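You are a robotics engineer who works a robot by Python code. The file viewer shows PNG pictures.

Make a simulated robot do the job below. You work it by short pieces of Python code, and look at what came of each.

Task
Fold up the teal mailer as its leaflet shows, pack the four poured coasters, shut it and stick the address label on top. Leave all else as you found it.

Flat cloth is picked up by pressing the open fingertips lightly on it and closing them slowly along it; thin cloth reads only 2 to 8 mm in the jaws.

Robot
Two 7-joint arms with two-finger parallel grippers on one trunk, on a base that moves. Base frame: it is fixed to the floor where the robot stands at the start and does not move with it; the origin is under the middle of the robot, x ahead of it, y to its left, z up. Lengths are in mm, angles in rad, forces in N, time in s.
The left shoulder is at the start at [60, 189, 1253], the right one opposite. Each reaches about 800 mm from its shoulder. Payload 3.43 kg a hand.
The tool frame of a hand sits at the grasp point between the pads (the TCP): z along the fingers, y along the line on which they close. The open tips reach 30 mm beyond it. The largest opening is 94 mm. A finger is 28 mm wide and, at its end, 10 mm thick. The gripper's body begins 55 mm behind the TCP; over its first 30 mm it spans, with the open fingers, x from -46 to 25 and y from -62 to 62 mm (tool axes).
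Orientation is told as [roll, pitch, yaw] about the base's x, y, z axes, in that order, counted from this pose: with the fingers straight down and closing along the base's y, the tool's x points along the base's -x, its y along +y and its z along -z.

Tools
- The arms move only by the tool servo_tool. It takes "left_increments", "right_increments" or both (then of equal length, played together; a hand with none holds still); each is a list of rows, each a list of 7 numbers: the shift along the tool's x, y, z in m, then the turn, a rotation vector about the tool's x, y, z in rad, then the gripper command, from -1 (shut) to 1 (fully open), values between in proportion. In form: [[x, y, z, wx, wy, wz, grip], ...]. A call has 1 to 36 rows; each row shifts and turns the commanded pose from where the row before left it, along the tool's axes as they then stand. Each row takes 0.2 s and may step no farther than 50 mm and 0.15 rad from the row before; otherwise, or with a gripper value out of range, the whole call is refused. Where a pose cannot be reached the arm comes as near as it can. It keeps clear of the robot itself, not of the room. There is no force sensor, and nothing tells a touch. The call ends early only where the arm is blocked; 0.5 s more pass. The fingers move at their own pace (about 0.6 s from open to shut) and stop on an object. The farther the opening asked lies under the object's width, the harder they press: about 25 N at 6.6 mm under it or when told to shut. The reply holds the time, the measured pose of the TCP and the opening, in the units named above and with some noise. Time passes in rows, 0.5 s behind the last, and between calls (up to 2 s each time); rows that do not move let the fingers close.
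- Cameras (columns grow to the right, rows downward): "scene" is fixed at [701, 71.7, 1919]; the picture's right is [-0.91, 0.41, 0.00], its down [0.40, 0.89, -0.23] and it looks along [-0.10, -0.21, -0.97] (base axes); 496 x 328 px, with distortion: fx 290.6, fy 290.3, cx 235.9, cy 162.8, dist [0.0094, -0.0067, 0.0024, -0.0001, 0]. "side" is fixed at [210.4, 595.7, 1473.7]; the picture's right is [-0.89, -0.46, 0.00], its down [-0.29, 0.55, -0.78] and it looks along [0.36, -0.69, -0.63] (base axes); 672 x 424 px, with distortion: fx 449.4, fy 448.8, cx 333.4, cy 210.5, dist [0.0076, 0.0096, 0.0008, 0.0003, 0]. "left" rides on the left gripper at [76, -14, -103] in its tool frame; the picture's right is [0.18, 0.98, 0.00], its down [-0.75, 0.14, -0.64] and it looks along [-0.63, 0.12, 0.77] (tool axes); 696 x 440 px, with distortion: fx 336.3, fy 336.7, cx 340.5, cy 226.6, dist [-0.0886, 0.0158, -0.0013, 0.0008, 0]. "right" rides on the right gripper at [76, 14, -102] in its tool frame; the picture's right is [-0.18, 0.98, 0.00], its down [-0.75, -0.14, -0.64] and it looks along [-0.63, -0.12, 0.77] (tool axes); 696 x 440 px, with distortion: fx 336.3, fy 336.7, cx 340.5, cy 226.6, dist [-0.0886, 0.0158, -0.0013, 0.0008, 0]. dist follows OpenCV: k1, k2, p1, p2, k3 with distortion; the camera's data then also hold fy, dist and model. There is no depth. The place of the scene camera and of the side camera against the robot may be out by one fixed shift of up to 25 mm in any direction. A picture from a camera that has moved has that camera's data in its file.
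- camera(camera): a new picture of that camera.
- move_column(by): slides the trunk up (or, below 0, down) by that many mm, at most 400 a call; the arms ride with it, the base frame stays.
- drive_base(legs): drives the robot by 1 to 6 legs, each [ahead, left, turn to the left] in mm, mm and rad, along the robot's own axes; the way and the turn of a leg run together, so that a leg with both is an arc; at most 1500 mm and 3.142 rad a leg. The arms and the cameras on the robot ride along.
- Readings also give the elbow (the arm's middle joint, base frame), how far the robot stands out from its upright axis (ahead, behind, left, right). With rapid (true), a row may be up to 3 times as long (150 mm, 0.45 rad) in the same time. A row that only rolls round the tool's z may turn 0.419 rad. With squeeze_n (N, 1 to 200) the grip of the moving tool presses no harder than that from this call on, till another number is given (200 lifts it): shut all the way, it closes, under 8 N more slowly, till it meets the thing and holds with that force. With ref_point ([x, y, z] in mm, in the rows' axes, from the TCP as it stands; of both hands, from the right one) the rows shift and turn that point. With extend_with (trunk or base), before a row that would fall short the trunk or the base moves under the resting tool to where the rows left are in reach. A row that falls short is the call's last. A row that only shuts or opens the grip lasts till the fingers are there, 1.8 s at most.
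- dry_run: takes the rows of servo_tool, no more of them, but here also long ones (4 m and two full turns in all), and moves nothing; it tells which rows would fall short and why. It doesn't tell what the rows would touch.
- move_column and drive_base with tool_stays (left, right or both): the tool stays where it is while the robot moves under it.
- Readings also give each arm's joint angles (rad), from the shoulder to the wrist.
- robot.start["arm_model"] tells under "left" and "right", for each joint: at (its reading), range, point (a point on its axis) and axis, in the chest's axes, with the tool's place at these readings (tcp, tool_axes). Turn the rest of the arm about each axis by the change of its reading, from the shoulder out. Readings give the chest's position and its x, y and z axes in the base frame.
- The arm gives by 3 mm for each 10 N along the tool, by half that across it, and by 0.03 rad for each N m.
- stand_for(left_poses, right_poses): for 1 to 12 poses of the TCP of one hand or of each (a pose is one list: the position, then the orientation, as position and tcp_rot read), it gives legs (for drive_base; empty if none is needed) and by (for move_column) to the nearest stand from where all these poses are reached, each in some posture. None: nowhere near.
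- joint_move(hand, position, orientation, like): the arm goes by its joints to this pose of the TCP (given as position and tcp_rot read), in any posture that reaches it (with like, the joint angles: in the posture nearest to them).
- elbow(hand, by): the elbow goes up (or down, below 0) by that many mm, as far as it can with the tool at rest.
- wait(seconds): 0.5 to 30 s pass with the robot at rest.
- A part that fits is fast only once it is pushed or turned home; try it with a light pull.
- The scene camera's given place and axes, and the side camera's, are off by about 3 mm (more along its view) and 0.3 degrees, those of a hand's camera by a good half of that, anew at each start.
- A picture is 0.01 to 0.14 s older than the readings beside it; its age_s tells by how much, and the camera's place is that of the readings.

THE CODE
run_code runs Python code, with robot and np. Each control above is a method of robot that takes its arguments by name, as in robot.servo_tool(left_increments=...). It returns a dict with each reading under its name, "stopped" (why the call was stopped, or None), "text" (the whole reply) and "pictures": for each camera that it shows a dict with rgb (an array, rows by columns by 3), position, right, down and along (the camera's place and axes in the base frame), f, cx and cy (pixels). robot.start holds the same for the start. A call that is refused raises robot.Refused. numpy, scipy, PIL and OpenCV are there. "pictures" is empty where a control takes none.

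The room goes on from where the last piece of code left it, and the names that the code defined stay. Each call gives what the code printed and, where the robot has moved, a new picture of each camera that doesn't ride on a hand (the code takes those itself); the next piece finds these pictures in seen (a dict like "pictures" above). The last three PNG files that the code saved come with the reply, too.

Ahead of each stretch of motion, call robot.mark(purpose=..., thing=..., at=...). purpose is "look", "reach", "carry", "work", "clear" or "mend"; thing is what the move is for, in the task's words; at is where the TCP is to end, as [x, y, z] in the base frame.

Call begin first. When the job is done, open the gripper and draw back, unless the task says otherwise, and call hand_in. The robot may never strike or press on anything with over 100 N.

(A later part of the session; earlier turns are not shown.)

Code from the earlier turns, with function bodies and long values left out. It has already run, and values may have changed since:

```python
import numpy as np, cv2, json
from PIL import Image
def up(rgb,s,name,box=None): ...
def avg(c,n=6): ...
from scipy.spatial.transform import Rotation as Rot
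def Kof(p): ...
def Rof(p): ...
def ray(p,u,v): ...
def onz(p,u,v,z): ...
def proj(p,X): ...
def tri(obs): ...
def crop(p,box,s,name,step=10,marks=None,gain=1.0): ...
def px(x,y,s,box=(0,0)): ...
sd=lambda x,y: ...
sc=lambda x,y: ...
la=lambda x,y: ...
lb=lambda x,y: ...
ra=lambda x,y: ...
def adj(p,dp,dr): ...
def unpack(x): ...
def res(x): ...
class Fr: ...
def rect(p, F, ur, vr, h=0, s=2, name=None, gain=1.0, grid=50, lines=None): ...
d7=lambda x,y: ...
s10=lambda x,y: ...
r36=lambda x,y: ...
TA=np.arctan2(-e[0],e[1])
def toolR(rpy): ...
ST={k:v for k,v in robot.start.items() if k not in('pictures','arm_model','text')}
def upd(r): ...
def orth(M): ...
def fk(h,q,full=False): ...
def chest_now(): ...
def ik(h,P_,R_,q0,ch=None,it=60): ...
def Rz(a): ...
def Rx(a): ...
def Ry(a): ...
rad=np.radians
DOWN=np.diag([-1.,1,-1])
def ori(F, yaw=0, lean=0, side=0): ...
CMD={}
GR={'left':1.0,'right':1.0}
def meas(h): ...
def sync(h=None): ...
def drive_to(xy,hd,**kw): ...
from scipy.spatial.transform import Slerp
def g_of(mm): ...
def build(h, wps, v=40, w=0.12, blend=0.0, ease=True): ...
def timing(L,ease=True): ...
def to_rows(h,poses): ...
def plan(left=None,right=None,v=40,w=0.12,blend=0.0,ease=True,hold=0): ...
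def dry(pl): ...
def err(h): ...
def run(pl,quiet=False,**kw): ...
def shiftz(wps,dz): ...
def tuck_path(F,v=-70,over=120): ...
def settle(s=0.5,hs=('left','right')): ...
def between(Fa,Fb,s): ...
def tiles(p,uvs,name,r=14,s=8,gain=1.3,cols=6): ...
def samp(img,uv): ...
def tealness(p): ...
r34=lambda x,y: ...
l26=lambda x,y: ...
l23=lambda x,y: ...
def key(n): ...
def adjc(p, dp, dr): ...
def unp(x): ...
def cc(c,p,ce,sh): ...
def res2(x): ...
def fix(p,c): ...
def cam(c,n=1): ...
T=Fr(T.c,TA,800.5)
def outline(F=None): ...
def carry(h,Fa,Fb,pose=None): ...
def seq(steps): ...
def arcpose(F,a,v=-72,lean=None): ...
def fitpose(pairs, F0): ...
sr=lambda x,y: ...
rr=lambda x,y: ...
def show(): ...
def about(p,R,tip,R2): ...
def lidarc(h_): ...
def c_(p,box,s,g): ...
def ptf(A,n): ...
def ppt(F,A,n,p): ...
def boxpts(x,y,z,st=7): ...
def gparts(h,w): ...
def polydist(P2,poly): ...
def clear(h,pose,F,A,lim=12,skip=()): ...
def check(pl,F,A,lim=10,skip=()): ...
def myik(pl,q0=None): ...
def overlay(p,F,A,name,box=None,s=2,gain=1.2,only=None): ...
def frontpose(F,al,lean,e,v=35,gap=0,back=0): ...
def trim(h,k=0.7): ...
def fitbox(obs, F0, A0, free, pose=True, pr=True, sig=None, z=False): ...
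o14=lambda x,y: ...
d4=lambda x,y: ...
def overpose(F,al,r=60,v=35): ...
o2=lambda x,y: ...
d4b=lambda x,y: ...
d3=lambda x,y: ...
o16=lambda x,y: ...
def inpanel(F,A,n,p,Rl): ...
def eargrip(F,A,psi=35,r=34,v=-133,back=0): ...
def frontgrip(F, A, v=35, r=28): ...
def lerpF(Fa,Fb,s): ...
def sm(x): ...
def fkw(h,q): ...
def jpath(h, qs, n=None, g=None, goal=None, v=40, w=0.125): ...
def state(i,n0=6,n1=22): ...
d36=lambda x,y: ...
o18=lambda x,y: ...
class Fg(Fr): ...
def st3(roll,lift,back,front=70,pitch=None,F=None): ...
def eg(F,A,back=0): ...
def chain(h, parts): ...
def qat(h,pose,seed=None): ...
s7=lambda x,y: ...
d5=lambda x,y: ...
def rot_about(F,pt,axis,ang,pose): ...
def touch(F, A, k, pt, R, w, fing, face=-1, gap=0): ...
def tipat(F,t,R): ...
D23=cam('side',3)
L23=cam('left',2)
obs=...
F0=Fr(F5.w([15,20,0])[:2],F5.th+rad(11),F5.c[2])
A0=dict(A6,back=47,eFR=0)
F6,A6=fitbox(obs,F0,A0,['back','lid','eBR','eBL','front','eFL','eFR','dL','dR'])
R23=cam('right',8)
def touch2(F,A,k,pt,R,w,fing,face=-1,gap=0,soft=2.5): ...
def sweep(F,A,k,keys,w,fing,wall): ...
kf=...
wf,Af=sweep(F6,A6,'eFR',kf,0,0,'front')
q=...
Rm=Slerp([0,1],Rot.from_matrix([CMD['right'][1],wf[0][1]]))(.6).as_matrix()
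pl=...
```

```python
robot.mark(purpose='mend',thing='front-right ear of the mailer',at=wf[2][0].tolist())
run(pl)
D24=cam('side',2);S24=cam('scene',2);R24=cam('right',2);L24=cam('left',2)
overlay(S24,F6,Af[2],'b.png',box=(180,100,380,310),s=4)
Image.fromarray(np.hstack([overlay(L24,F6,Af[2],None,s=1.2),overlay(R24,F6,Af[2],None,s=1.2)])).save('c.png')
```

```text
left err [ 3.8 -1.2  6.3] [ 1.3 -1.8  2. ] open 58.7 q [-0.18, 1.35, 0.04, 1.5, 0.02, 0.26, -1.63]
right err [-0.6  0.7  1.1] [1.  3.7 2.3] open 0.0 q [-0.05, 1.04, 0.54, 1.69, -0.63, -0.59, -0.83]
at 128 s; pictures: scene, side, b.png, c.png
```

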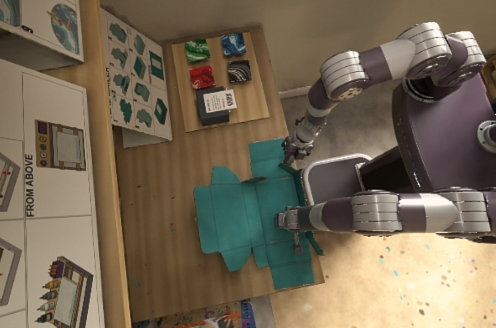

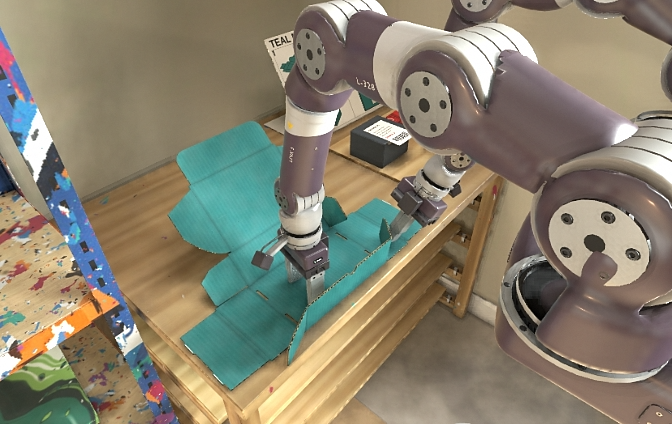

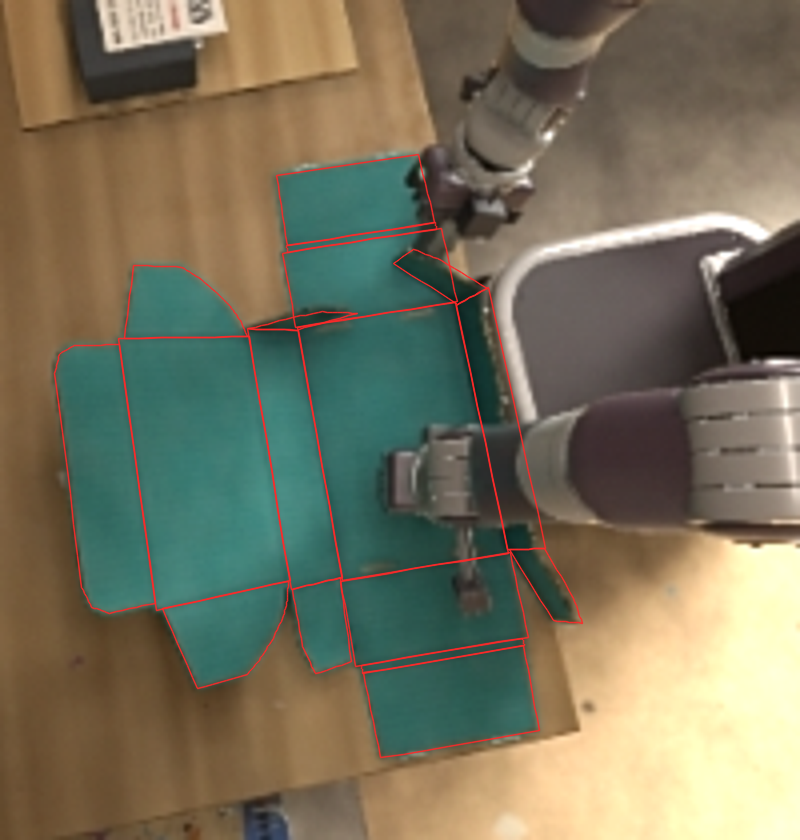

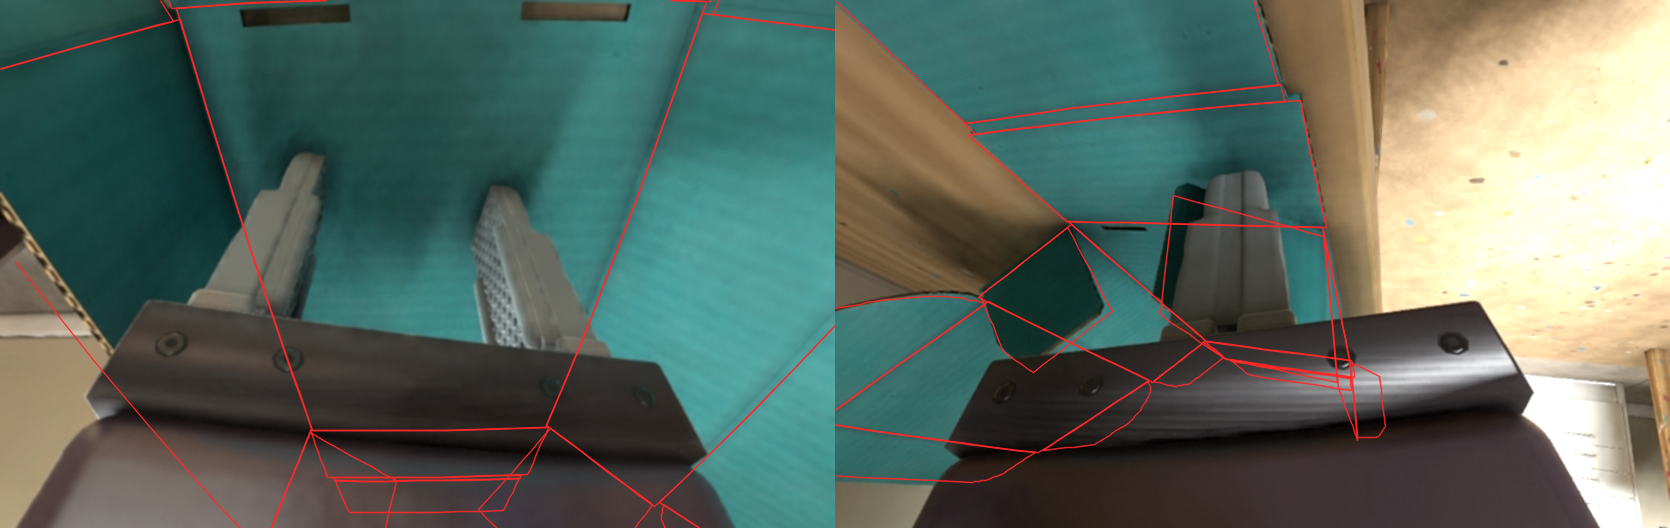

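```python
kf[-1]=(173,74,23,56,ori(F6,90,-3,21),0);kf[-2]=(150,75,21,57,ori(F6,90,-2,22),0)
wf,Af=sweep(F6,A6,'eFR',kf,0,0,'front')
pl=plan(right=[(*w_,-1,22) for w_ in wf[3:]],v=36,w=.1,blend=.4);myik(pl)
robot.mark(purpose='work',thing='front-right ear of the mailer',at=wf[-1][0].tolist())
run(pl)
D25=cam('side',2);S25=cam('scene',2);R25=cam('right',3);L25=cam('left',2)
overlay(S25,F6,Af[-1],'b.png',box=(180,100,380,310),s=4)
overlay(D25,F6,Af[-1],'a.png',box=(240,170,440,360),s=5)
Image.fromarray(np.hstack([overlay(L25,F6,Af[-1],None,s=1.2),overlay(R25,F6,Af[-1],None,s=1.2,gain=1.6)])).save('c.png')
```

```text
right min [-0.29, 1.07, -0.0, 1.66, -1.78, -0.53, -0.7] max [-0.05, 1.32, 0.48, 1.7, -0.75, -0.36, 0.5] end [-0.29, 1.3, 0.02, 1.7, -1.73, -0.36, 0.49] maxstep 0.37 bad []
left err [ 3.8 -2.4  5.5] [ 1.8 -0.9  0. ] open 58.8 q [-0.18, 1.34, 0.04, 1.5, 0.02, 0.25, -1.64]
right err [ 0.  -0.7  0.6] [ 1.1 -5.5 -4.2] open 0.0 q [-0.3, 1.28, 0.04, 1.69, -1.7, -0.36, 0.47]
at 130 s; pictures: scene, side, b.png, a.png, c.png
```

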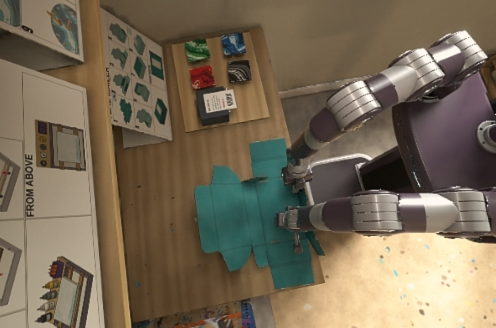

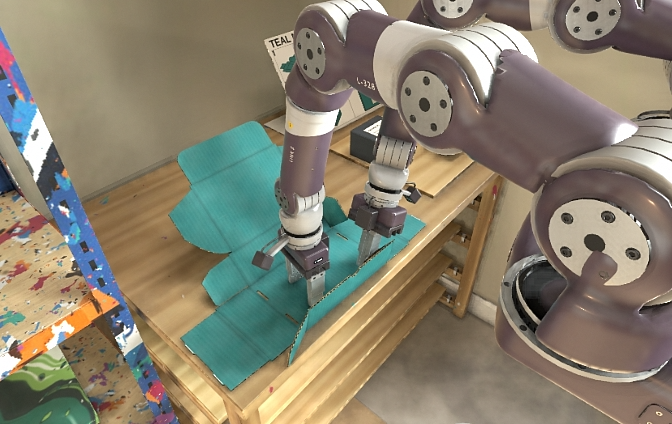

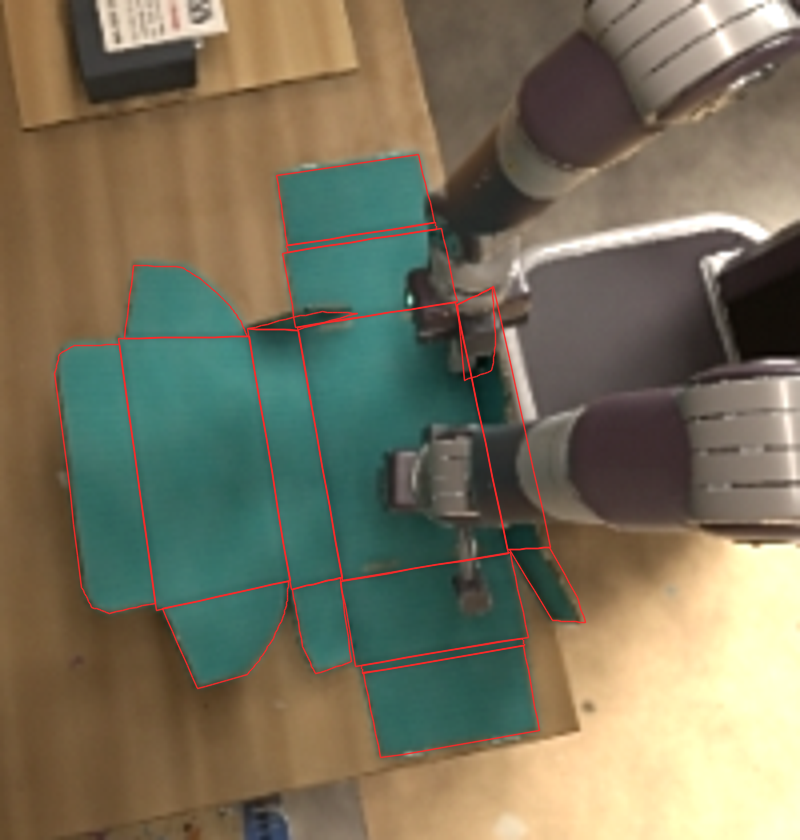

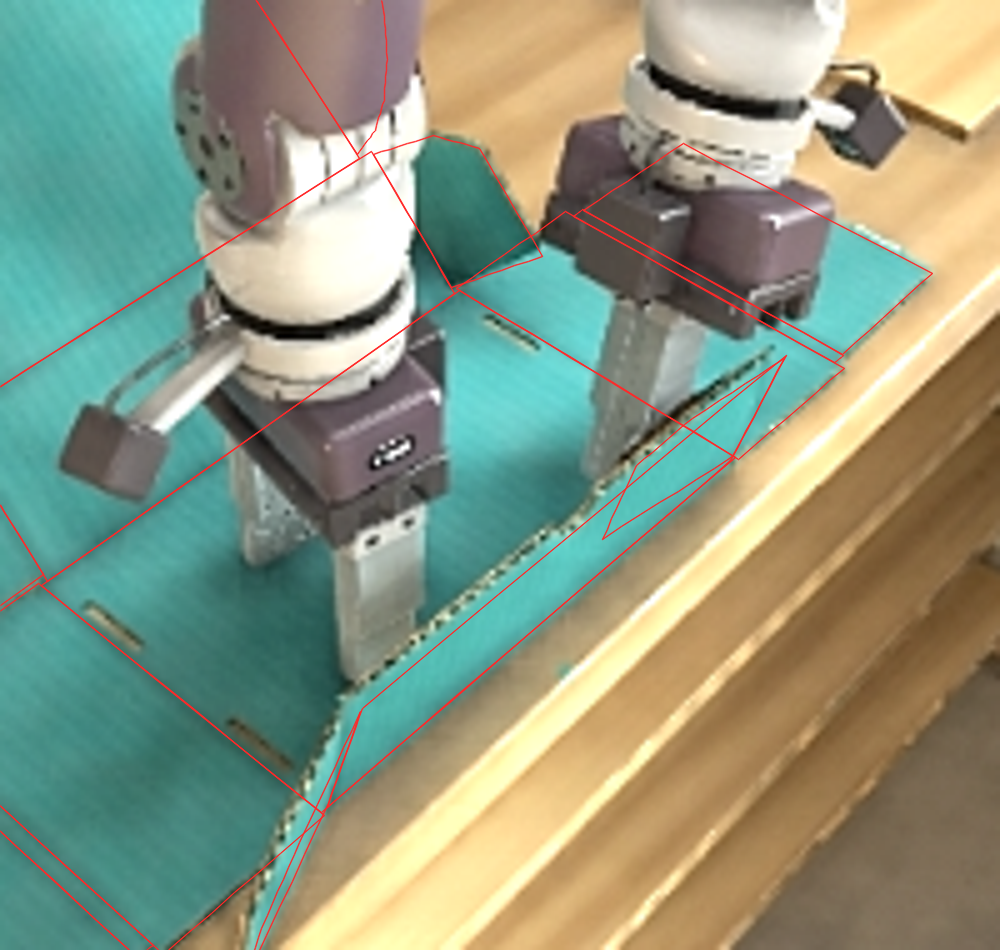

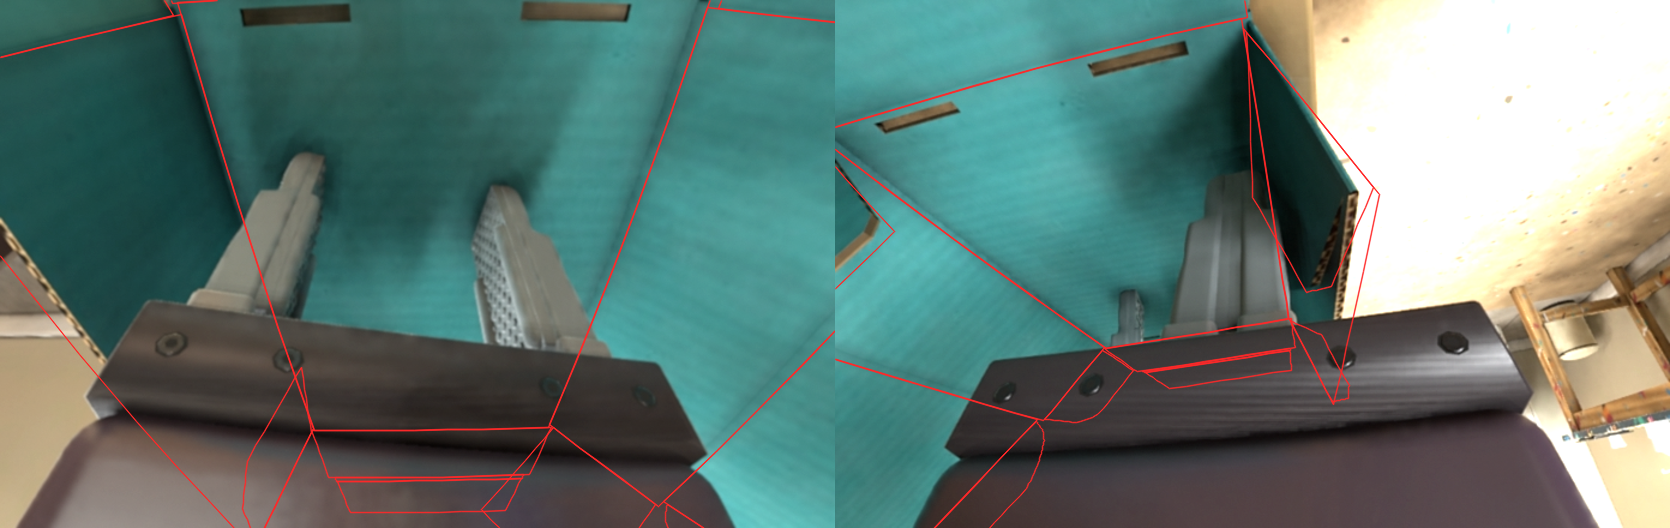

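```python
A7=dict(A6,eBR=87,eFR=86,front=82.4)
def wallgrip(F,wa,v,r,side,yaw=90):
    R=F.R@Ry(-rad(90-wa))@Rx(rad(side))@Rz(rad(yaw))@DOWN
    return ppt(F,{'front':wa},'front',[-76.3-r,v,-.9])-R[:,2]*29.5,R
pW,RW=wallgrip(F6,82.4,-30,32,24)
ke=[(140,79,24,57,ori(F6,90,0,22),0),(105,81,34,58,ori(F6,90,4,24),0)]
we,_=sweep(F6,A7,'eFR',ke,0,0,'front')
g40=g_of(42)
way=[(*we[0],-1,28),(*we[1],-1,28),(tipat(F6,[-12,-112,72],RW),RW,-1),(tipat(F6,[-30,-85,100],RW),RW,-.6),(tipat(F6,[-84,-52,98],RW),RW,g40),(pW-RW[:,2]*25,RW,g40),(pW,RW,g40,25)]
pl=plan(right=way,v=38,w=.1,blend=.4);myik(pl)
for i,ps_ in enumerate(pl['right']): print(i,F6.l(ps_[0]+ps_[1][:,2]*29.5),round(ps_[2],2),clear('right',ps_,F6,A7,12))
from scipy.spatial import cKDTree
def handpts(h,ps): return np.vstack(list(gparts(h,(ps[2]+1)*47).values()))@ps[1].T+ps[0]
def handgap(a,b): return round(float(cKDTree(handpts('left',a)).query(handpts('right',b))[0].min()),1)
print([handgap((*meas('left'),GR['left']),ps_) for ps_ in pl['right']])
```

```text
right min [-0.4, 0.9, 0.03, 1.66, -1.73, -0.44, -0.33] max [-0.13, 1.29, 0.37, 1.88, -0.85, -0.37, 0.48] end [-0.4, 1.09, 0.37, 1.69, -0.85, -0.43, -0.33] maxstep 0.23 bad []
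0 [-53.5 -68.   24.4] -1.0 {}
1 [-33.7 -85.8  26.9] -1.0 {'f+/eFR': -0.8, 'f-/eFR': 0.0}
2 [ -21.  -107.1   35.5] -1.0 {'f+/eFR': -0.9, 'f-/eFR': -0.9}
3 [ -14.  -111.9   62.9] -1.0 {'f+/eFR': -0.3, 'f-/eFR': -0.3}
4 [-23.4 -94.8  89.8] -0.75 {}
5 [-47.4 -74.3  99.4] -0.44 {}
6 [-76.9 -55.9  96.8] -0.16 {}
7 [-84.3 -44.4  69.8] -0.11 {}
8 [-82.9 -34.8  42.3] -0.11 {}
9 [-81.4 -30.   31.6] -0.11 {}
[51.1, 67.4, 91.5, 96.8, 81.3, 64.7, 51.3, 41.5, 32.7, 27.8]
at 130 s; pictures: none, as the robot has not moved
```

```python
way=[(*we[0],-1,28),(*we[1],-1,28),(tipat(F6,[-12,-112,72],RW),RW,-.6),(tipat(F6,[-30,-85,100],RW),RW,g40),(tipat(F6,[-86,-52,98],RW),RW,g40),(pW-RW[:,2]*25,RW,g40),(pW,RW,g40,25)]
pl=plan(right=way,v=38,w=.1,blend=.4);pl['right']+=[(pW,RW,-1)]
robot.mark(purpose='reach',thing='front wall of the mailer (to hold it)',at=pW.tolist())
run(pl)
D26=cam('side',2);S26=cam('scene',2);R26=cam('right',3);L26=cam('left',2)
overlay(S26,F6,A7,'b.png',box=(180,100,380,310),s=4)
overlay(D26,F6,A7,'a.png',box=(240,170,440,360),s=5)
Image.fromarray(np.hstack([overlay(L26,F6,A7,None,s=1.2),overlay(R26,F6,A7,None,s=1.2,gain=1.6)])).save('c.png')
```

```text
left err [ 3.8 -2.4  5.5] [0. 0. 0.] open 58.8 q [-0.18, 1.34, 0.04, 1.5, 0.02, 0.26, -1.64]
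right err [-0.7 -0.2 -0.8] [ 4.5  1.9 -4.8] open 7.3 q [-0.4, 1.08, 0.4, 1.67, -0.86, -0.44, -0.31]
at 133 s; pictures: scene, side, b.png, a.png, c.png
```

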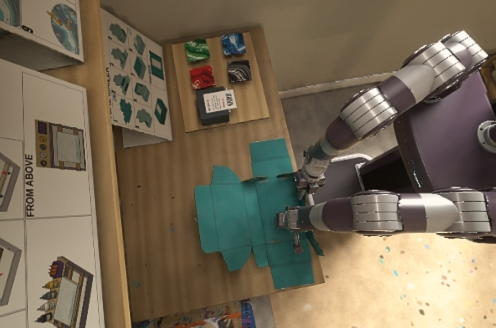

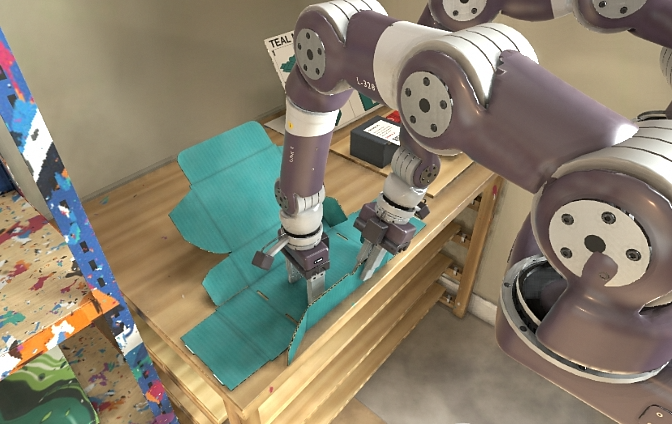

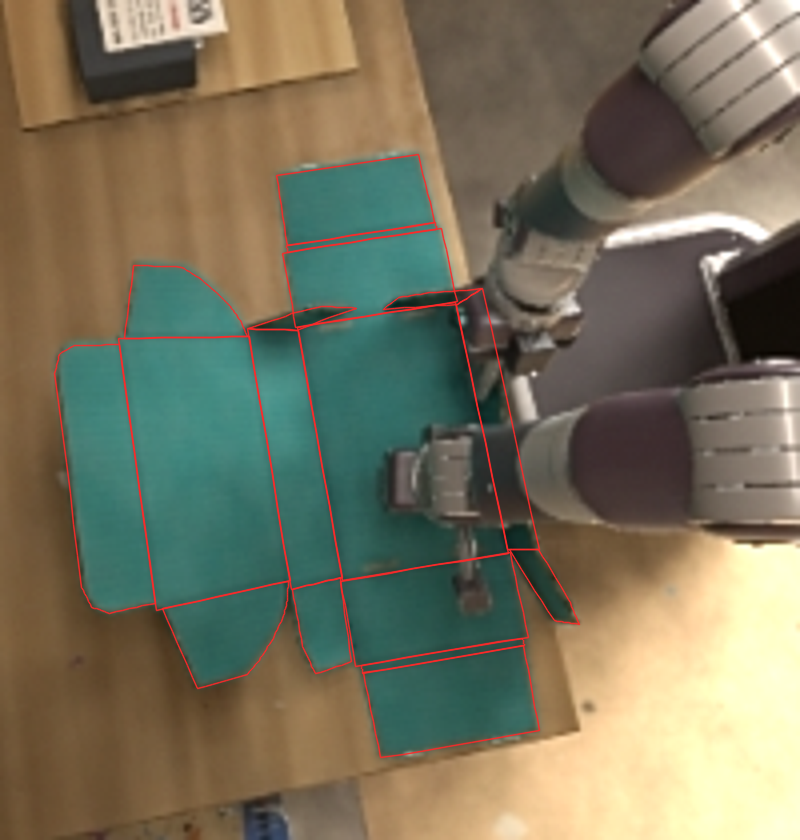

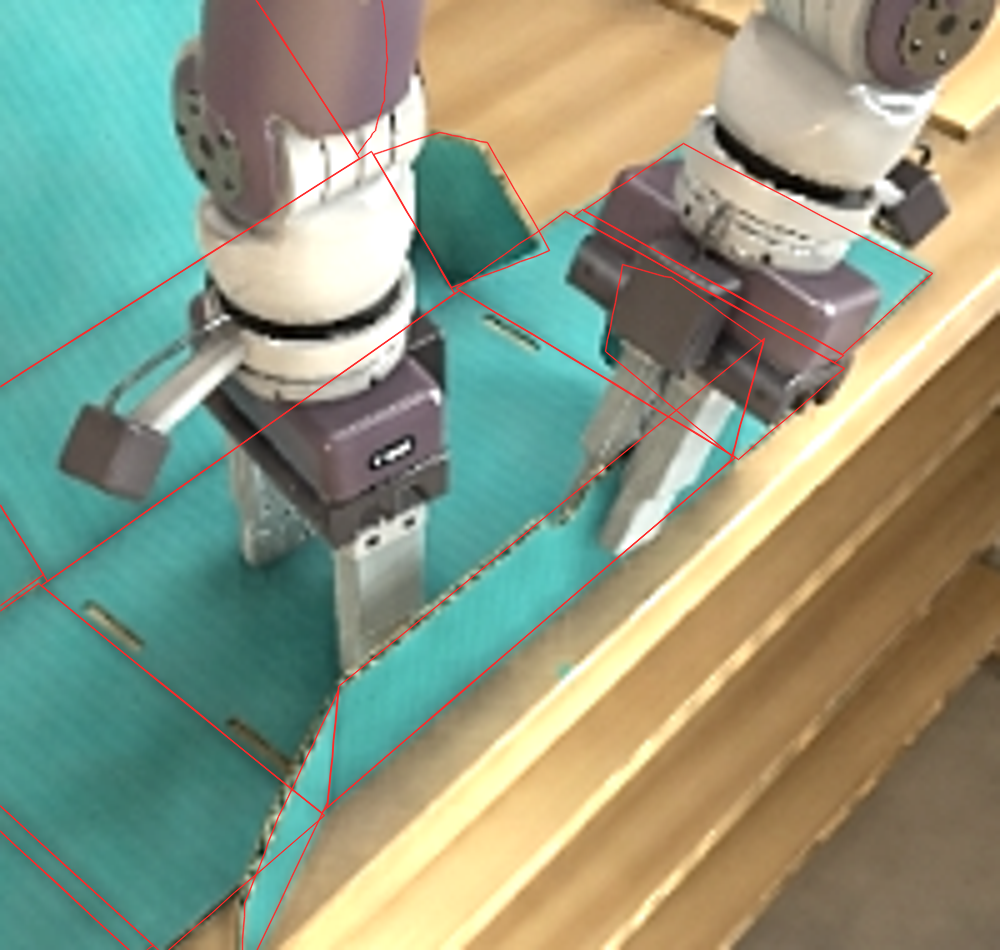

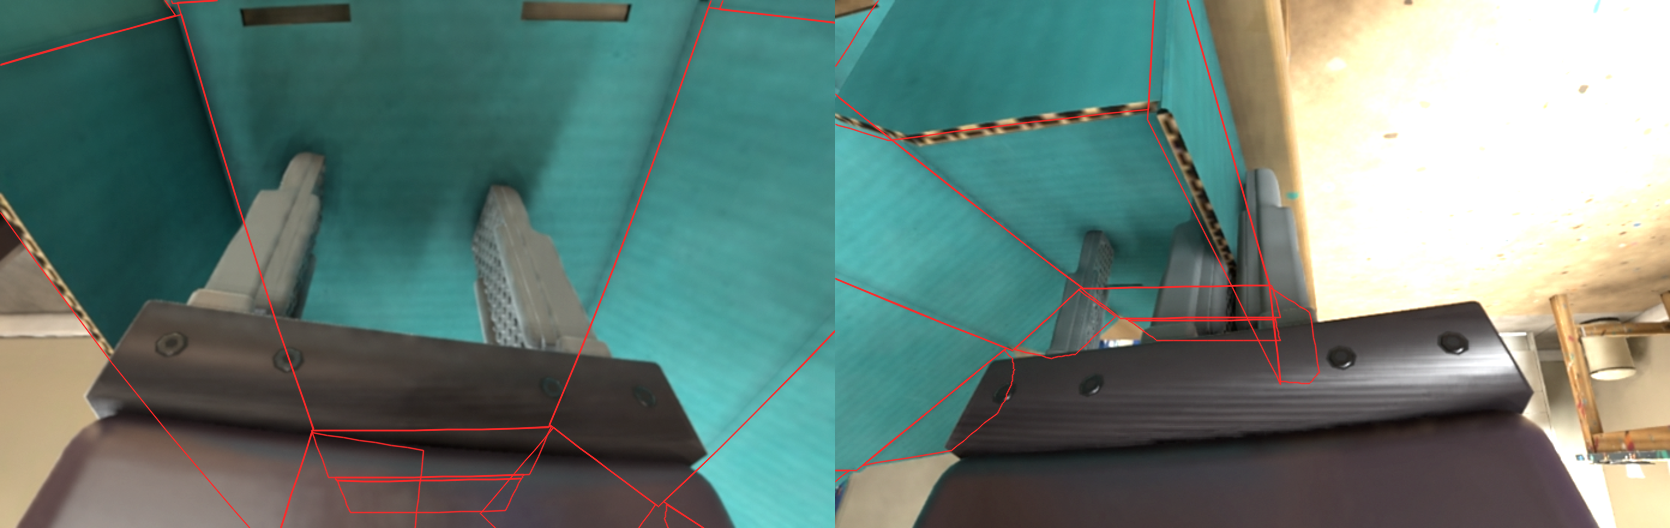

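```python
F7=Fr(T.w([40,-335,0])[:2],TA,F6.c[2])
def tile(F): return F
kfl=[(-22.7,82.4,30,56,ori(F7,-90,4,-24),10),(0,82.4,28,52,ori(F7,-90,6,-24),0),(30,82.4,26,48,ori(F7,-90,6,-25),0),(60,82.4,26,50,ori(F7,-90,4,-26),0),(90,82.4,26,54,ori(F7,-90,2,-26),0),(120,82.4,26,55,ori(F7,-90,0,-26),0),(150,82.4,27,56,ori(F7,-90,-2,-26),0),(175,82.4,28,56,ori(F7,-90,-3,-26),0)]
wl,Al=sweep(F7,A7,'eFL',kfl,0,0,'front')
for (p,R),B in zip(wl,Al): print(B['eFL'],F7.l(p+R[:,2]*29.5),clear('left',(p,R,-1),F7,B,10))
# left path in the frame F6, then carried along with the box
def back6(p,R): return F6.w(F7.l(p)),F6.R@F7.R.T@R
Ra=ori(F6,-97,0,-8);Rb=ori(F6,-92,2,-20);Rc=ori(F6,-90,4,-24)
way=[(CMD['left'][0]+[0,0,24],None,None,22),(tipat(F6,[-14,100,34],Ra),Ra,-.6),(tipat(F6,[-45,180,38],Rb),Rb,-1),(tipat(F6,[-95,212,38],Rc),Rc,-1),(tipat(F6,[-138,203,34],Rc),Rc,-1),(tipat(F6,[-133,174,28],Rc),Rc,-1,28)]
psL=plan(left=way,v=36,w=.1,blend=.4)['left'];n=len(psL)
Fs=[lerpF(F6,F7,sm((i-1)/(n-3))) for i in range(n)]
psL=[(*carry('left',F6,Fi,ps[:2]),ps[2]) for ps,Fi in zip(psL,Fs)];psR=[(*carry('right',F6,Fi),-1) for Fi in Fs]
ps2=chain('left',[lambda:psL,lambda:plan(left=[(*w_,-1,24) for w_ in wl[1:]],w=.1,blend=.4)['left']])
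pl={'left':ps2,'right':psR+[psR[-1]]*(len(ps2)-n)};myik(pl)
for i,ps_ in enumerate(ps2): 
    Fi=Fs[min(i,n-1)];print(i,Fi.l(ps_[0]+ps_[1][:,2]*29.5),round(ps_[2],2),clear('left',ps_,Fi,A7,10),handgap(ps_,pl['right'][i]))
dry(pl)
```

```text
-22.7 [-122.8  149.2   29.8] {'f+/eFL': -0.3}
0 [-92.3 169.1  24.9] {'f+/eFL': -0.4, 'f-/eFL': 9.5}
30 [-67.6 168.2  22.1] {'f+/eFL': -0.2, 'f-/eFL': 8.3}
60 [-47.4 152.7  24.8] {'f+/eFL': -0.3, 'f-/eFL': 4.4}
90 [-25.6 128.2  27. ] {'f+/eFL': -0.2, 'f-/eFL': -0.3}
120 [-21.9 100.4  26.3] {'f+/eFL': 4.7, 'f-/eFL': -0.3}
150 [-40.4  78.2  24.6] {'f+/eFL': 8.4, 'f-/eFL': -0.1}
175 [-63.1  59.5  27.6] {'f+/eFL': 9.9, 'f-/front': 6.1, 'f-/eFL': 0.1}
left min [-0.18, 0.35, 0.05, 0.89, 0.02, 0.25, -2.97] max [0.48, 1.33, 1.63, 1.61, 1.16, 0.54, -1.64] end [-0.07, 0.6, 1.37, 0.95, 1.13, 0.52, -2.59] maxstep 0.52 bad [(8, 3, 0.02), (9, 8, 0.04), (10, 9, 0.05), (11, 7, 0.04), (12, 4, 0.02)]
right min [-0.4, 0.96, 0.4, 1.67, -0.86, -0.57, -0.67] max [-0.26, 1.07, 0.6, 1.8, -0.72, -0.43, -0.31] end [-0.26, 0.96, 0.6, 1.8, -0.72, -0.57, -0.67] maxstep 0.06 bad []
0 [-14.6  49.8   5.2] 0.28 {'f+/floor': 5.2, 'f+/table': 7.1, 'f-/floor': 5.2, 'f-/table': 7.1} 28.8
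1 [-14.6  59.4  21.6] 0.12 {} 40.8
2 [-14.2  87.9  30.3] -0.39 {} 76.1
3 [-20.6 116.8  34.7] -0.68 {} 110.1
4 [-31.8 145.8  36.1] -0.83 {} 145.0
5 [-43.8 174.3  37.6] -0.97 {} 179.4
6 [-67.4 194.3  38. ] -1.0 {} 198.6
7 [-95.2 209.   37.7] -1.0 {} 213.5
8 [-126.6  205.1   35. ] -1.0 {} 211.3
9 [-135.2  186.5   30.6] -1.0 {} 194.1
10 [-133.  174.   28.] -1.0 {} 181.4
11 [-121.1  172.6   27.1] -1.0 {'f+/eFL': 0.6} 178.3
12 [-97.4 169.7  25.3] -1.0 {'f+/eFL': 1.1, 'f-/eFL': -0.9} 174.3
13 [-74.2 168.2  22.9] -1.0 {} 172.5
14 [-54.6 158.2  23.9] -1.0 {} 162.9
15 [-38.3 142.4  25.7] -1.0 {} 148.9
16 [-25.7 124.1  26.8] -1.0 {} 133.8
17 [-23.8 101.8  26.2] -1.0 {} 113.4
18 [-36.6  82.9  25.1] -1.0 {} 91.6
19 [-54.   67.   26.4] -1.0 {} 72.5
20 [-63.1  59.5  27.6] -1.0 {'f-/front': 6.1} 64.5
21 rows; dry: left hand would fall short: row 10 (row 10: joint 3, 7 at its end (1 is at the shoulder); short by 20.0 mm and 0.0 rad; another posture of the arm reaches the last pose; with extend_with the robot looks for a place from which the rows are in reach)
at 133 s; pictures: scene, side
```

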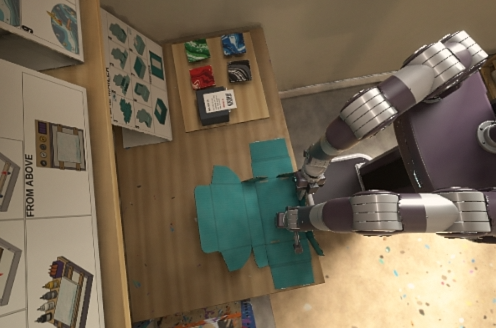

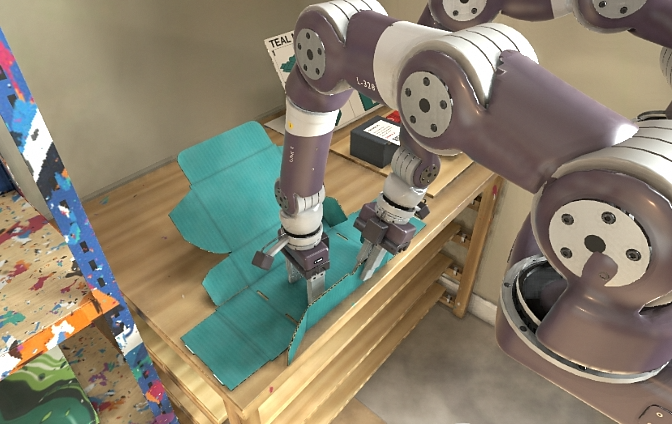

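```python
kfl=[(-22.7,82.4,30,56,ori(F7,-90,10,-20),10),(0,82.4,28,52,ori(F7,-90,10,-20),0),(30,82.4,26,48,ori(F7,-90,9,-21),0),(60,82.4,26,50,ori(F7,-90,7,-22),0),(90,82.4,26,54,ori(F7,-90,5,-23),0),(120,82.4,26,55,ori(F7,-90,2,-24),0),(150,82.4,27,56,ori(F7,-90,0,-24),0),(175,82.4,28,56,ori(F7,-90,-1,-24),0)]
wl,Al=sweep(F7,A7,'eFL',kfl,0,0,'front')
Ra=ori(F6,-98,13,1);Rb=ori(F6,-94,16,-7);Rc=ori(F6,-91,13,-16);Rd=ori(F6,-90,10,-20)
way=[(CMD['left'][0]+[0,0,24],ori(F6,-101,4,0),None,22),(tipat(F6,[-8,100,34],Ra),Ra,-.6),(tipat(F6,[-40,178,38],Rb),Rb,-1),(tipat(F6,[-95,212,38],Rc),Rc,-1),(tipat(F6,[-138,203,34],Rd),Rd,-1),(tipat(F6,[-131,174,28],Rd),Rd,-1,28)]
psL=plan(left=way,v=36,w=.1,blend=.4)['left'];n=len(psL)
Fs=[lerpF(F6,F7,sm((i-1)/(n-3))) for i in range(n)]
psL=[(*carry('left',F6,Fi,ps[:2]),ps[2]) for ps,Fi in zip(psL,Fs)];psR=[(*carry('right',F6,Fi),-1) for Fi in Fs]
ps2=chain('left',[lambda:psL,lambda:plan(left=[(*w_,-1,24) for w_ in wl[1:]],w=.1,blend=.4)['left']])
pl={'left':ps2,'right':psR+[psR[-1]]*(len(ps2)-n)};myik(pl)
q=ST['left_joint angles']
for i,ps_ in enumerate(ps2): 
    Fi=Fs[min(i,n-1)];q=qat('left',ps_,q);print(i,Fi.l(ps_[0]+ps_[1][:,2]*29.5),round(ps_[2],2),clear('left',ps_,Fi,A7,10),handgap(ps_,pl['right'][i]),q.round(2).tolist())
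dry(pl)
```

```text
left min [-0.18, 0.74, 0.06, 1.18, -1.44, -0.57, -1.62] max [0.46, 1.31, 0.95, 1.82, 0.0, 0.2, -0.15] end [-0.09, 1.1, 0.36, 1.8, -1.28, -0.44, -0.23] maxstep 0.79 bad []
right min [-0.4, 0.96, 0.4, 1.67, -0.86, -0.57, -0.67] max [-0.26, 1.07, 0.6, 1.8, -0.72, -0.43, -0.31] end [-0.26, 0.96, 0.6, 1.8, -0.72, -0.57, -0.67] maxstep 0.06 bad []
0 [-13.8  49.8   5.3] 0.28 {'f+/floor': 6.1, 'f+/table': 8.0, 'f-/floor': 4.0, 'f-/table': 5.9} 28.0 [-0.18, 1.31, 0.06, 1.54, 0.0, 0.2, -1.62]
1 [-11.7  59.4  21.6] 0.11 {} 35.8 [-0.16, 1.23, 0.09, 1.63, -0.13, 0.08, -1.49]
2 [-9.1 87.3 30.2] -0.38 {} 61.6 [-0.11, 0.81, 0.88, 1.18, -0.28, 0.08, -1.36]
3 [-14.7 116.3  34.8] -0.68 {} 92.1 [-0.04, 0.74, 0.95, 1.25, -0.31, -0.04, -1.37]
4 [-26.8 145.8  36.3] -0.84 {} 125.8 [0.06, 0.81, 0.77, 1.51, -0.42, -0.22, -1.32]
5 [-40.2 174.4  37.7] -0.99 {} 159.3 [0.16, 0.8, 0.78, 1.6, -0.54, -0.33, -1.27]
6 [-65.3 193.6  37.9] -1.0 {} 186.5 [0.27, 0.8, 0.78, 1.7, -0.68, -0.42, -1.21]
7 [-93.5 208.6  37.7] -1.0 {} 206.8 [0.4, 0.82, 0.78, 1.77, -0.82, -0.47, -1.17]
8 [-126.2  205.2   35. ] -1.0 {} 209.9 [0.46, 0.82, 0.82, 1.82, -0.87, -0.51, -1.2]
9 [-134.   186.4   30.6] -1.0 {} 193.3 [0.41, 0.83, 0.85, 1.82, -0.82, -0.55, -1.2]
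10 [-131.  174.   28.] -1.0 {} 180.7 [0.34, 0.84, 0.86, 1.81, -0.78, -0.57, -1.17]
11 [-119.5  172.4   27. ] -1.0 {'f+/eFL': 0.4} 177.9 [0.32, 0.85, 0.83, 1.8, -0.8, -0.56, -1.12]
12 [-96.6 169.2  25.1] -1.0 {'f+/eFL': 1.3, 'f-/eFL': -0.9} 173.4 [0.28, 0.89, 0.76, 1.78, -0.85, -0.53, -1.02]
13 [-73.9 168.2  23.1] -1.0 {} 172.1 [0.26, 0.94, 0.66, 1.75, -0.97, -0.49, -0.87]
14 [-54.6 158.5  24.2] -1.0 {} 162.7 [0.21, 1.0, 0.55, 1.75, -1.1, -0.45, -0.69]
15 [-38.  142.9  26.3] -1.0 {} 149.0 [0.16, 1.05, 0.44, 1.75, -1.22, -0.44, -0.5]
16 [-25.1 124.7  27.5] -1.0 {} 134.1 [0.1, 1.1, 0.35, 1.75, -1.34, -0.43, -0.32]
17 [-23.7 102.2  27. ] -1.0 {} 113.4 [0.04, 1.15, 0.28, 1.75, -1.44, -0.43, -0.17]
18 [-36.5  83.3  25.8] -1.0 {} 91.7 [-0.01, 1.14, 0.29, 1.77, -1.41, -0.43, -0.15]
19 [-53.9  67.5  26.8] -1.0 {} 72.7 [-0.07, 1.11, 0.33, 1.79, -1.32, -0.44, -0.2]
20 [-63.   60.1  27.8] -1.0 {'f-/front': 5.8} 64.7 [-0.09, 1.1, 0.36, 1.8, -1.28, -0.44, -0.23]
21 rows; dry: every row is in reach
at 133 s; pictures: scene, side
```

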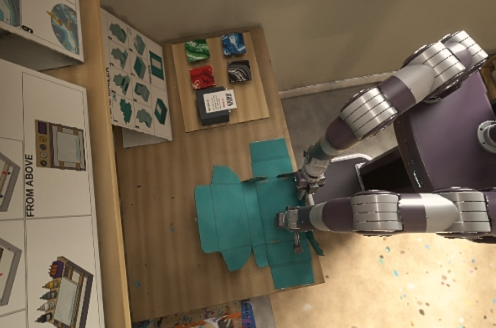

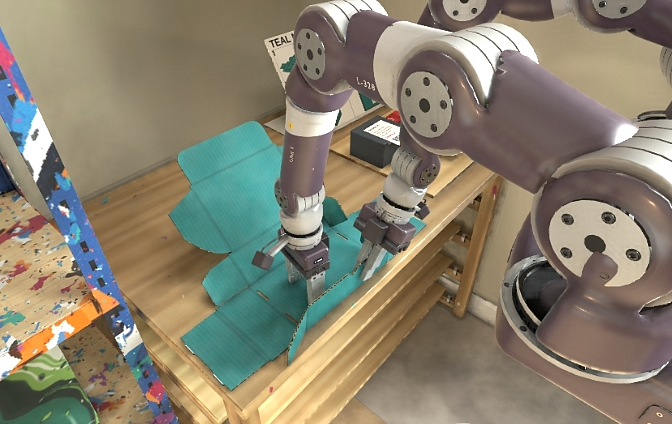

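```python
def inF(fr,t,yaw,lean,side):
    Fi=lerpF(F6,F7,fr);R=ori(Fi,yaw,lean,side);return tipat(Fi,t,R),R
q0=np.array(ST['left_joint angles'])
q1=qat('left',inF(0,[-12,56,22],-101,3,0),q0)
q2=qat('left',inF(.45,[-30,150,38],-95,15,-4),[0.05,1.1,0.12,1.8,-.25,-.2,-1.4])
q3=qat('left',inF(.85,[-90,212,38],-91,13,-15),q2)
q4=qat('left',inF(1,[-138,203,34],-90,10,-20),q3)
gl=inF(1,[-131,174,28],-90,10,-20);q5=qat('left',gl,q4)
for q in(q1,q2,q3,q4,q5):print(q.round(2).tolist())
psL=jpath('left',[q0,q1,q2,q3,q4,q5],n=12,g=-1,goal=gl);n=len(psL)
Fs=[lerpF(F6,F7,sm((i-.7)/(n-3.5))) for i in range(n)];psR=[(*carry('right',F6,Fi),-1) for Fi in Fs]
ps2=chain('left',[lambda:psL,lambda:plan(left=[(*w_,-1,24) for w_ in wl[1:]],w=.1,blend=.4)['left']])
pl={'left':ps2,'right':psR+[psR[-1]]*(len(ps2)-n)};myik(pl)
q=ST['left_joint angles']
for i,ps_ in enumerate(ps2): 
    Fi=Fs[min(i,n-1)];q=qat('left',ps_,q);print(i,Fi.l(ps_[0]+ps_[1][:,2]*29.5),round(ps_[2],2),clear('left',ps_,Fi,A7,10),handgap(ps_,pl['right'][i]),q.round(2).tolist())
dry(pl)
```

```text
[-0.17, 1.25, 0.07, 1.6, -0.01, 0.17, -1.61]
[0.05, 1.1, 0.22, 1.93, -0.25, -0.38, -1.47]
[0.4, 1.1, 0.28, 2.08, -0.68, -0.54, -1.33]
[0.49, 1.13, 0.35, 2.15, -0.73, -0.61, -1.39]
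[0.34, 1.15, 0.36, 2.14, -0.66, -0.67, -1.32]
rows needed 7.6
left min [-0.17, 1.11, -0.03, 1.55, -1.37, -0.67, -1.63] max [0.48, 1.3, 0.35, 2.15, 0.01, 0.2, -0.22] end [-0.09, 1.27, 0.03, 2.0, -1.2, -0.46, -0.31] maxstep 0.2 bad []
right min [-0.4, 0.96, 0.4, 1.67, -0.86, -0.57, -0.67] max [-0.26, 1.07, 0.6, 1.8, -0.72, -0.43, -0.31] end [-0.26, 0.96, 0.6, 1.8, -0.72, -0.57, -0.67] maxstep 0.06 bad []
0 [-12.9  52.4   8.6] 0.28 {'f+/floor': 9.3, 'f-/floor': 7.3, 'f-/table': 9.2} 30.6 [-0.17, 1.3, 0.06, 1.55, 0.01, 0.2, -1.63]
1 [-20.   69.8  23.9] 0.28 {} 45.5 [-0.14, 1.21, 0.11, 1.68, -0.03, 0.04, -1.6]
2 [-24.2  93.4  30.3] 0.28 {'f-/front': 7.2} 69.0 [-0.08, 1.16, 0.15, 1.78, -0.11, -0.13, -1.55]
3 [-30.9 120.8  34.8] 0.27 {'f-/front': -0.8, 'f-/eFL': -0.4} 98.4 [-0.01, 1.12, 0.19, 1.87, -0.18, -0.3, -1.51]
4 [-43.1 146.   33.7] 0.12 {'f-/eFL': 0.3} 126.4 [0.07, 1.11, 0.23, 1.94, -0.26, -0.4, -1.47]
5 [-55.2 171.4  32.2] -0.17 {'f-/eFL': 6.3} 156.1 [0.16, 1.11, 0.25, 1.98, -0.38, -0.45, -1.43]
6 [-68.  194.9  33.1] -0.52 {} 186.4 [0.27, 1.11, 0.26, 2.03, -0.53, -0.49, -1.38]
7 [-84.5 211.2  35.7] -0.82 {} 207.5 [0.38, 1.11, 0.27, 2.07, -0.66, -0.53, -1.34]
8 [-105.2  214.7   35.8] -0.99 {} 214.8 [0.44, 1.12, 0.29, 2.11, -0.7, -0.57, -1.35]
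9 [-129.1  209.    34.3] -1.0 {} 214.0 [0.48, 1.13, 0.32, 2.14, -0.73, -0.59, -1.38]
10 [-135.7  186.7   30.5] -1.0 {} 194.0 [0.41, 1.15, 0.35, 2.15, -0.69, -0.65, -1.36]
11 [-131.  174.   28.] -1.0 {} 180.7 [0.34, 1.16, 0.35, 2.14, -0.66, -0.67, -1.33]
12 [-119.5  172.4   27. ] -1.0 {'f+/eFL': 0.4} 177.9 [0.32, 1.16, 0.33, 2.13, -0.68, -0.65, -1.27]
13 [-96.6 169.2  25.1] -1.0 {'f+/eFL': 1.3, 'f-/eFL': -0.9} 173.4 [0.28, 1.17, 0.28, 2.09, -0.73, -0.6, -1.16]
14 [-73.9 168.2  23.1] -1.0 {} 172.1 [0.26, 1.2, 0.21, 2.04, -0.84, -0.54, -1.01]
15 [-54.6 158.5  24.2] -1.0 {} 162.7 [0.21, 1.22, 0.14, 2.01, -0.98, -0.49, -0.82]
16 [-38.  142.9  26.3] -1.0 {} 149.0 [0.16, 1.25, 0.07, 1.98, -1.12, -0.46, -0.61]
17 [-25.1 124.7  27.5] -1.0 {} 134.1 [0.1, 1.28, 0.01, 1.95, -1.26, -0.44, -0.41]
18 [-23.7 102.2  27. ] -1.0 {} 113.4 [0.04, 1.3, -0.03, 1.93, -1.37, -0.43, -0.24]
19 [-36.5  83.3  25.8] -1.0 {} 91.7 [-0.01, 1.3, -0.02, 1.94, -1.34, -0.44, -0.22]
20 [-53.9  67.5  26.8] -1.0 {} 72.7 [-0.07, 1.28, 0.01, 1.98, -1.25, -0.45, -0.28]
21 [-63.   60.1  27.8] -1.0 {'f-/front': 5.8} 64.7 [-0.09, 1.27, 0.03, 2.0, -1.2, -0.46, -0.31]
22 rows; dry: every row is in reach
at 133 s; pictures: scene, side
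```

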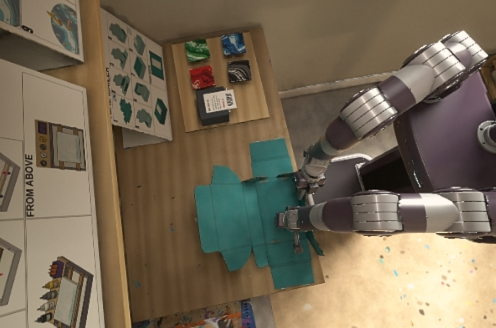

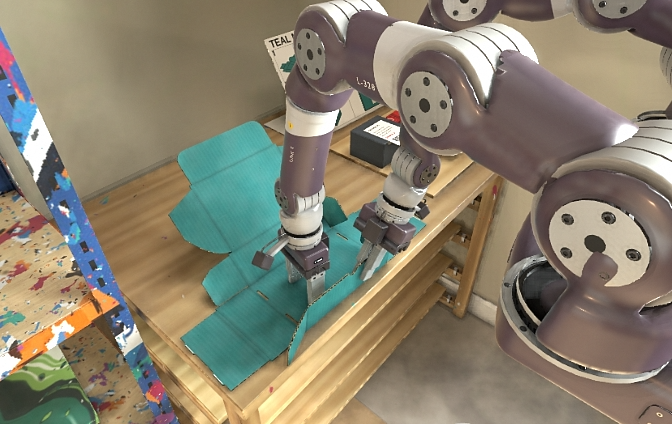

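```python
Fs=[lerpF(F6,F7,sm((i+.1)/(n-5))) for i in range(n)];psR=[(*carry('right',F6,Fi),-1) for Fi in Fs]
ps2=[(p,R,g_) for (p,R,g),g_ in zip(ps2,[0,-.6]+[-1]*40)]
pl={'left':ps2,'right':psR+[psR[-1]]*(len(ps2)-n)}
bad=False
for i,ps_ in enumerate(ps2[:12]): 
    Fi=Fs[min(i,n-1)];ps_=(ps_[0],ps_[1],ps2[max(i-2,0)][2]);c=clear('left',ps_,Fi,A7,14,skip=('floor','table'));print(i,Fi.l(ps_[0]+ps_[1][:,2]*29.5),F6.l(Fi.c),c);bad|=any(v<5 for v in c.values())
if not bad:
    robot.mark(purpose='work',thing='front-left ear of the mailer',at=wl[-1][0].tolist())
    run(pl)
    D27=cam('side',2);S27=cam('scene',2);R27=cam('right',3);L27=cam('left',2)
    overlay(S27,F7,Al[-1],'b.png',box=(180,90,380,300),s=4)
    overlay(D27,F7,Al[-1],'a.png',box=(200,120,500,380),s=4)
    Image.fromarray(np.hstack([overlay(L27,F7,Al[-1],None,s=1.2,gain=1.5),overlay(R27,F7,Al[-1],None,s=1.2,gain=1.5)])).save('c.png')
```

```text
0 [-12.9  52.4   8.6] [-0. -0.  0.] {}
1 [-16.3  73.6  23.9] [-3.7 -4.   0. ] {}
2 [-15.1 102.7  30.3] [-12.2 -13.1   0. ] {}
3 [-16.6 135.   34.8] [-23.4 -25.1   0. ] {}
4 [-24.9 163.8  33.7] [-35.4 -37.9   0. ] {}
5 [-35.5 190.2  32.2] [-46.2 -49.5   0. ] {}
6 [-50.3 211.5  33.1] [-53.9 -57.7   0. ] {}
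7 [-73.6 221.3  35.7] [-56.4 -60.4   0. ] {}
8 [-101.7  218.1   35.8] [-56.4 -60.4   0. ] {}
9 [-129.   209.1   34.3] [-56.4 -60.4   0. ] {}
10 [-135.7  186.7   30.5] [-56.4 -60.4   0. ] {}
11 [-131.  174.   28.] [-56.4 -60.4   0. ] {'f+/eFL': 11.2}
left err [-0.8 -2.7 -1.1] [ 2.9 -0.2 -1. ] open 0.0 q [-0.1, 1.22, 0.14, 1.93, -1.21, -0.45, -0.3]
right err [-2.   0.2  0.2] [ 4.8 -1.8  1.4] open 7.3 q [-0.26, 0.95, 0.61, 1.81, -0.71, -0.59, -0.68]
at 138 s; pictures: scene, side, b.png, a.png, c.png
```

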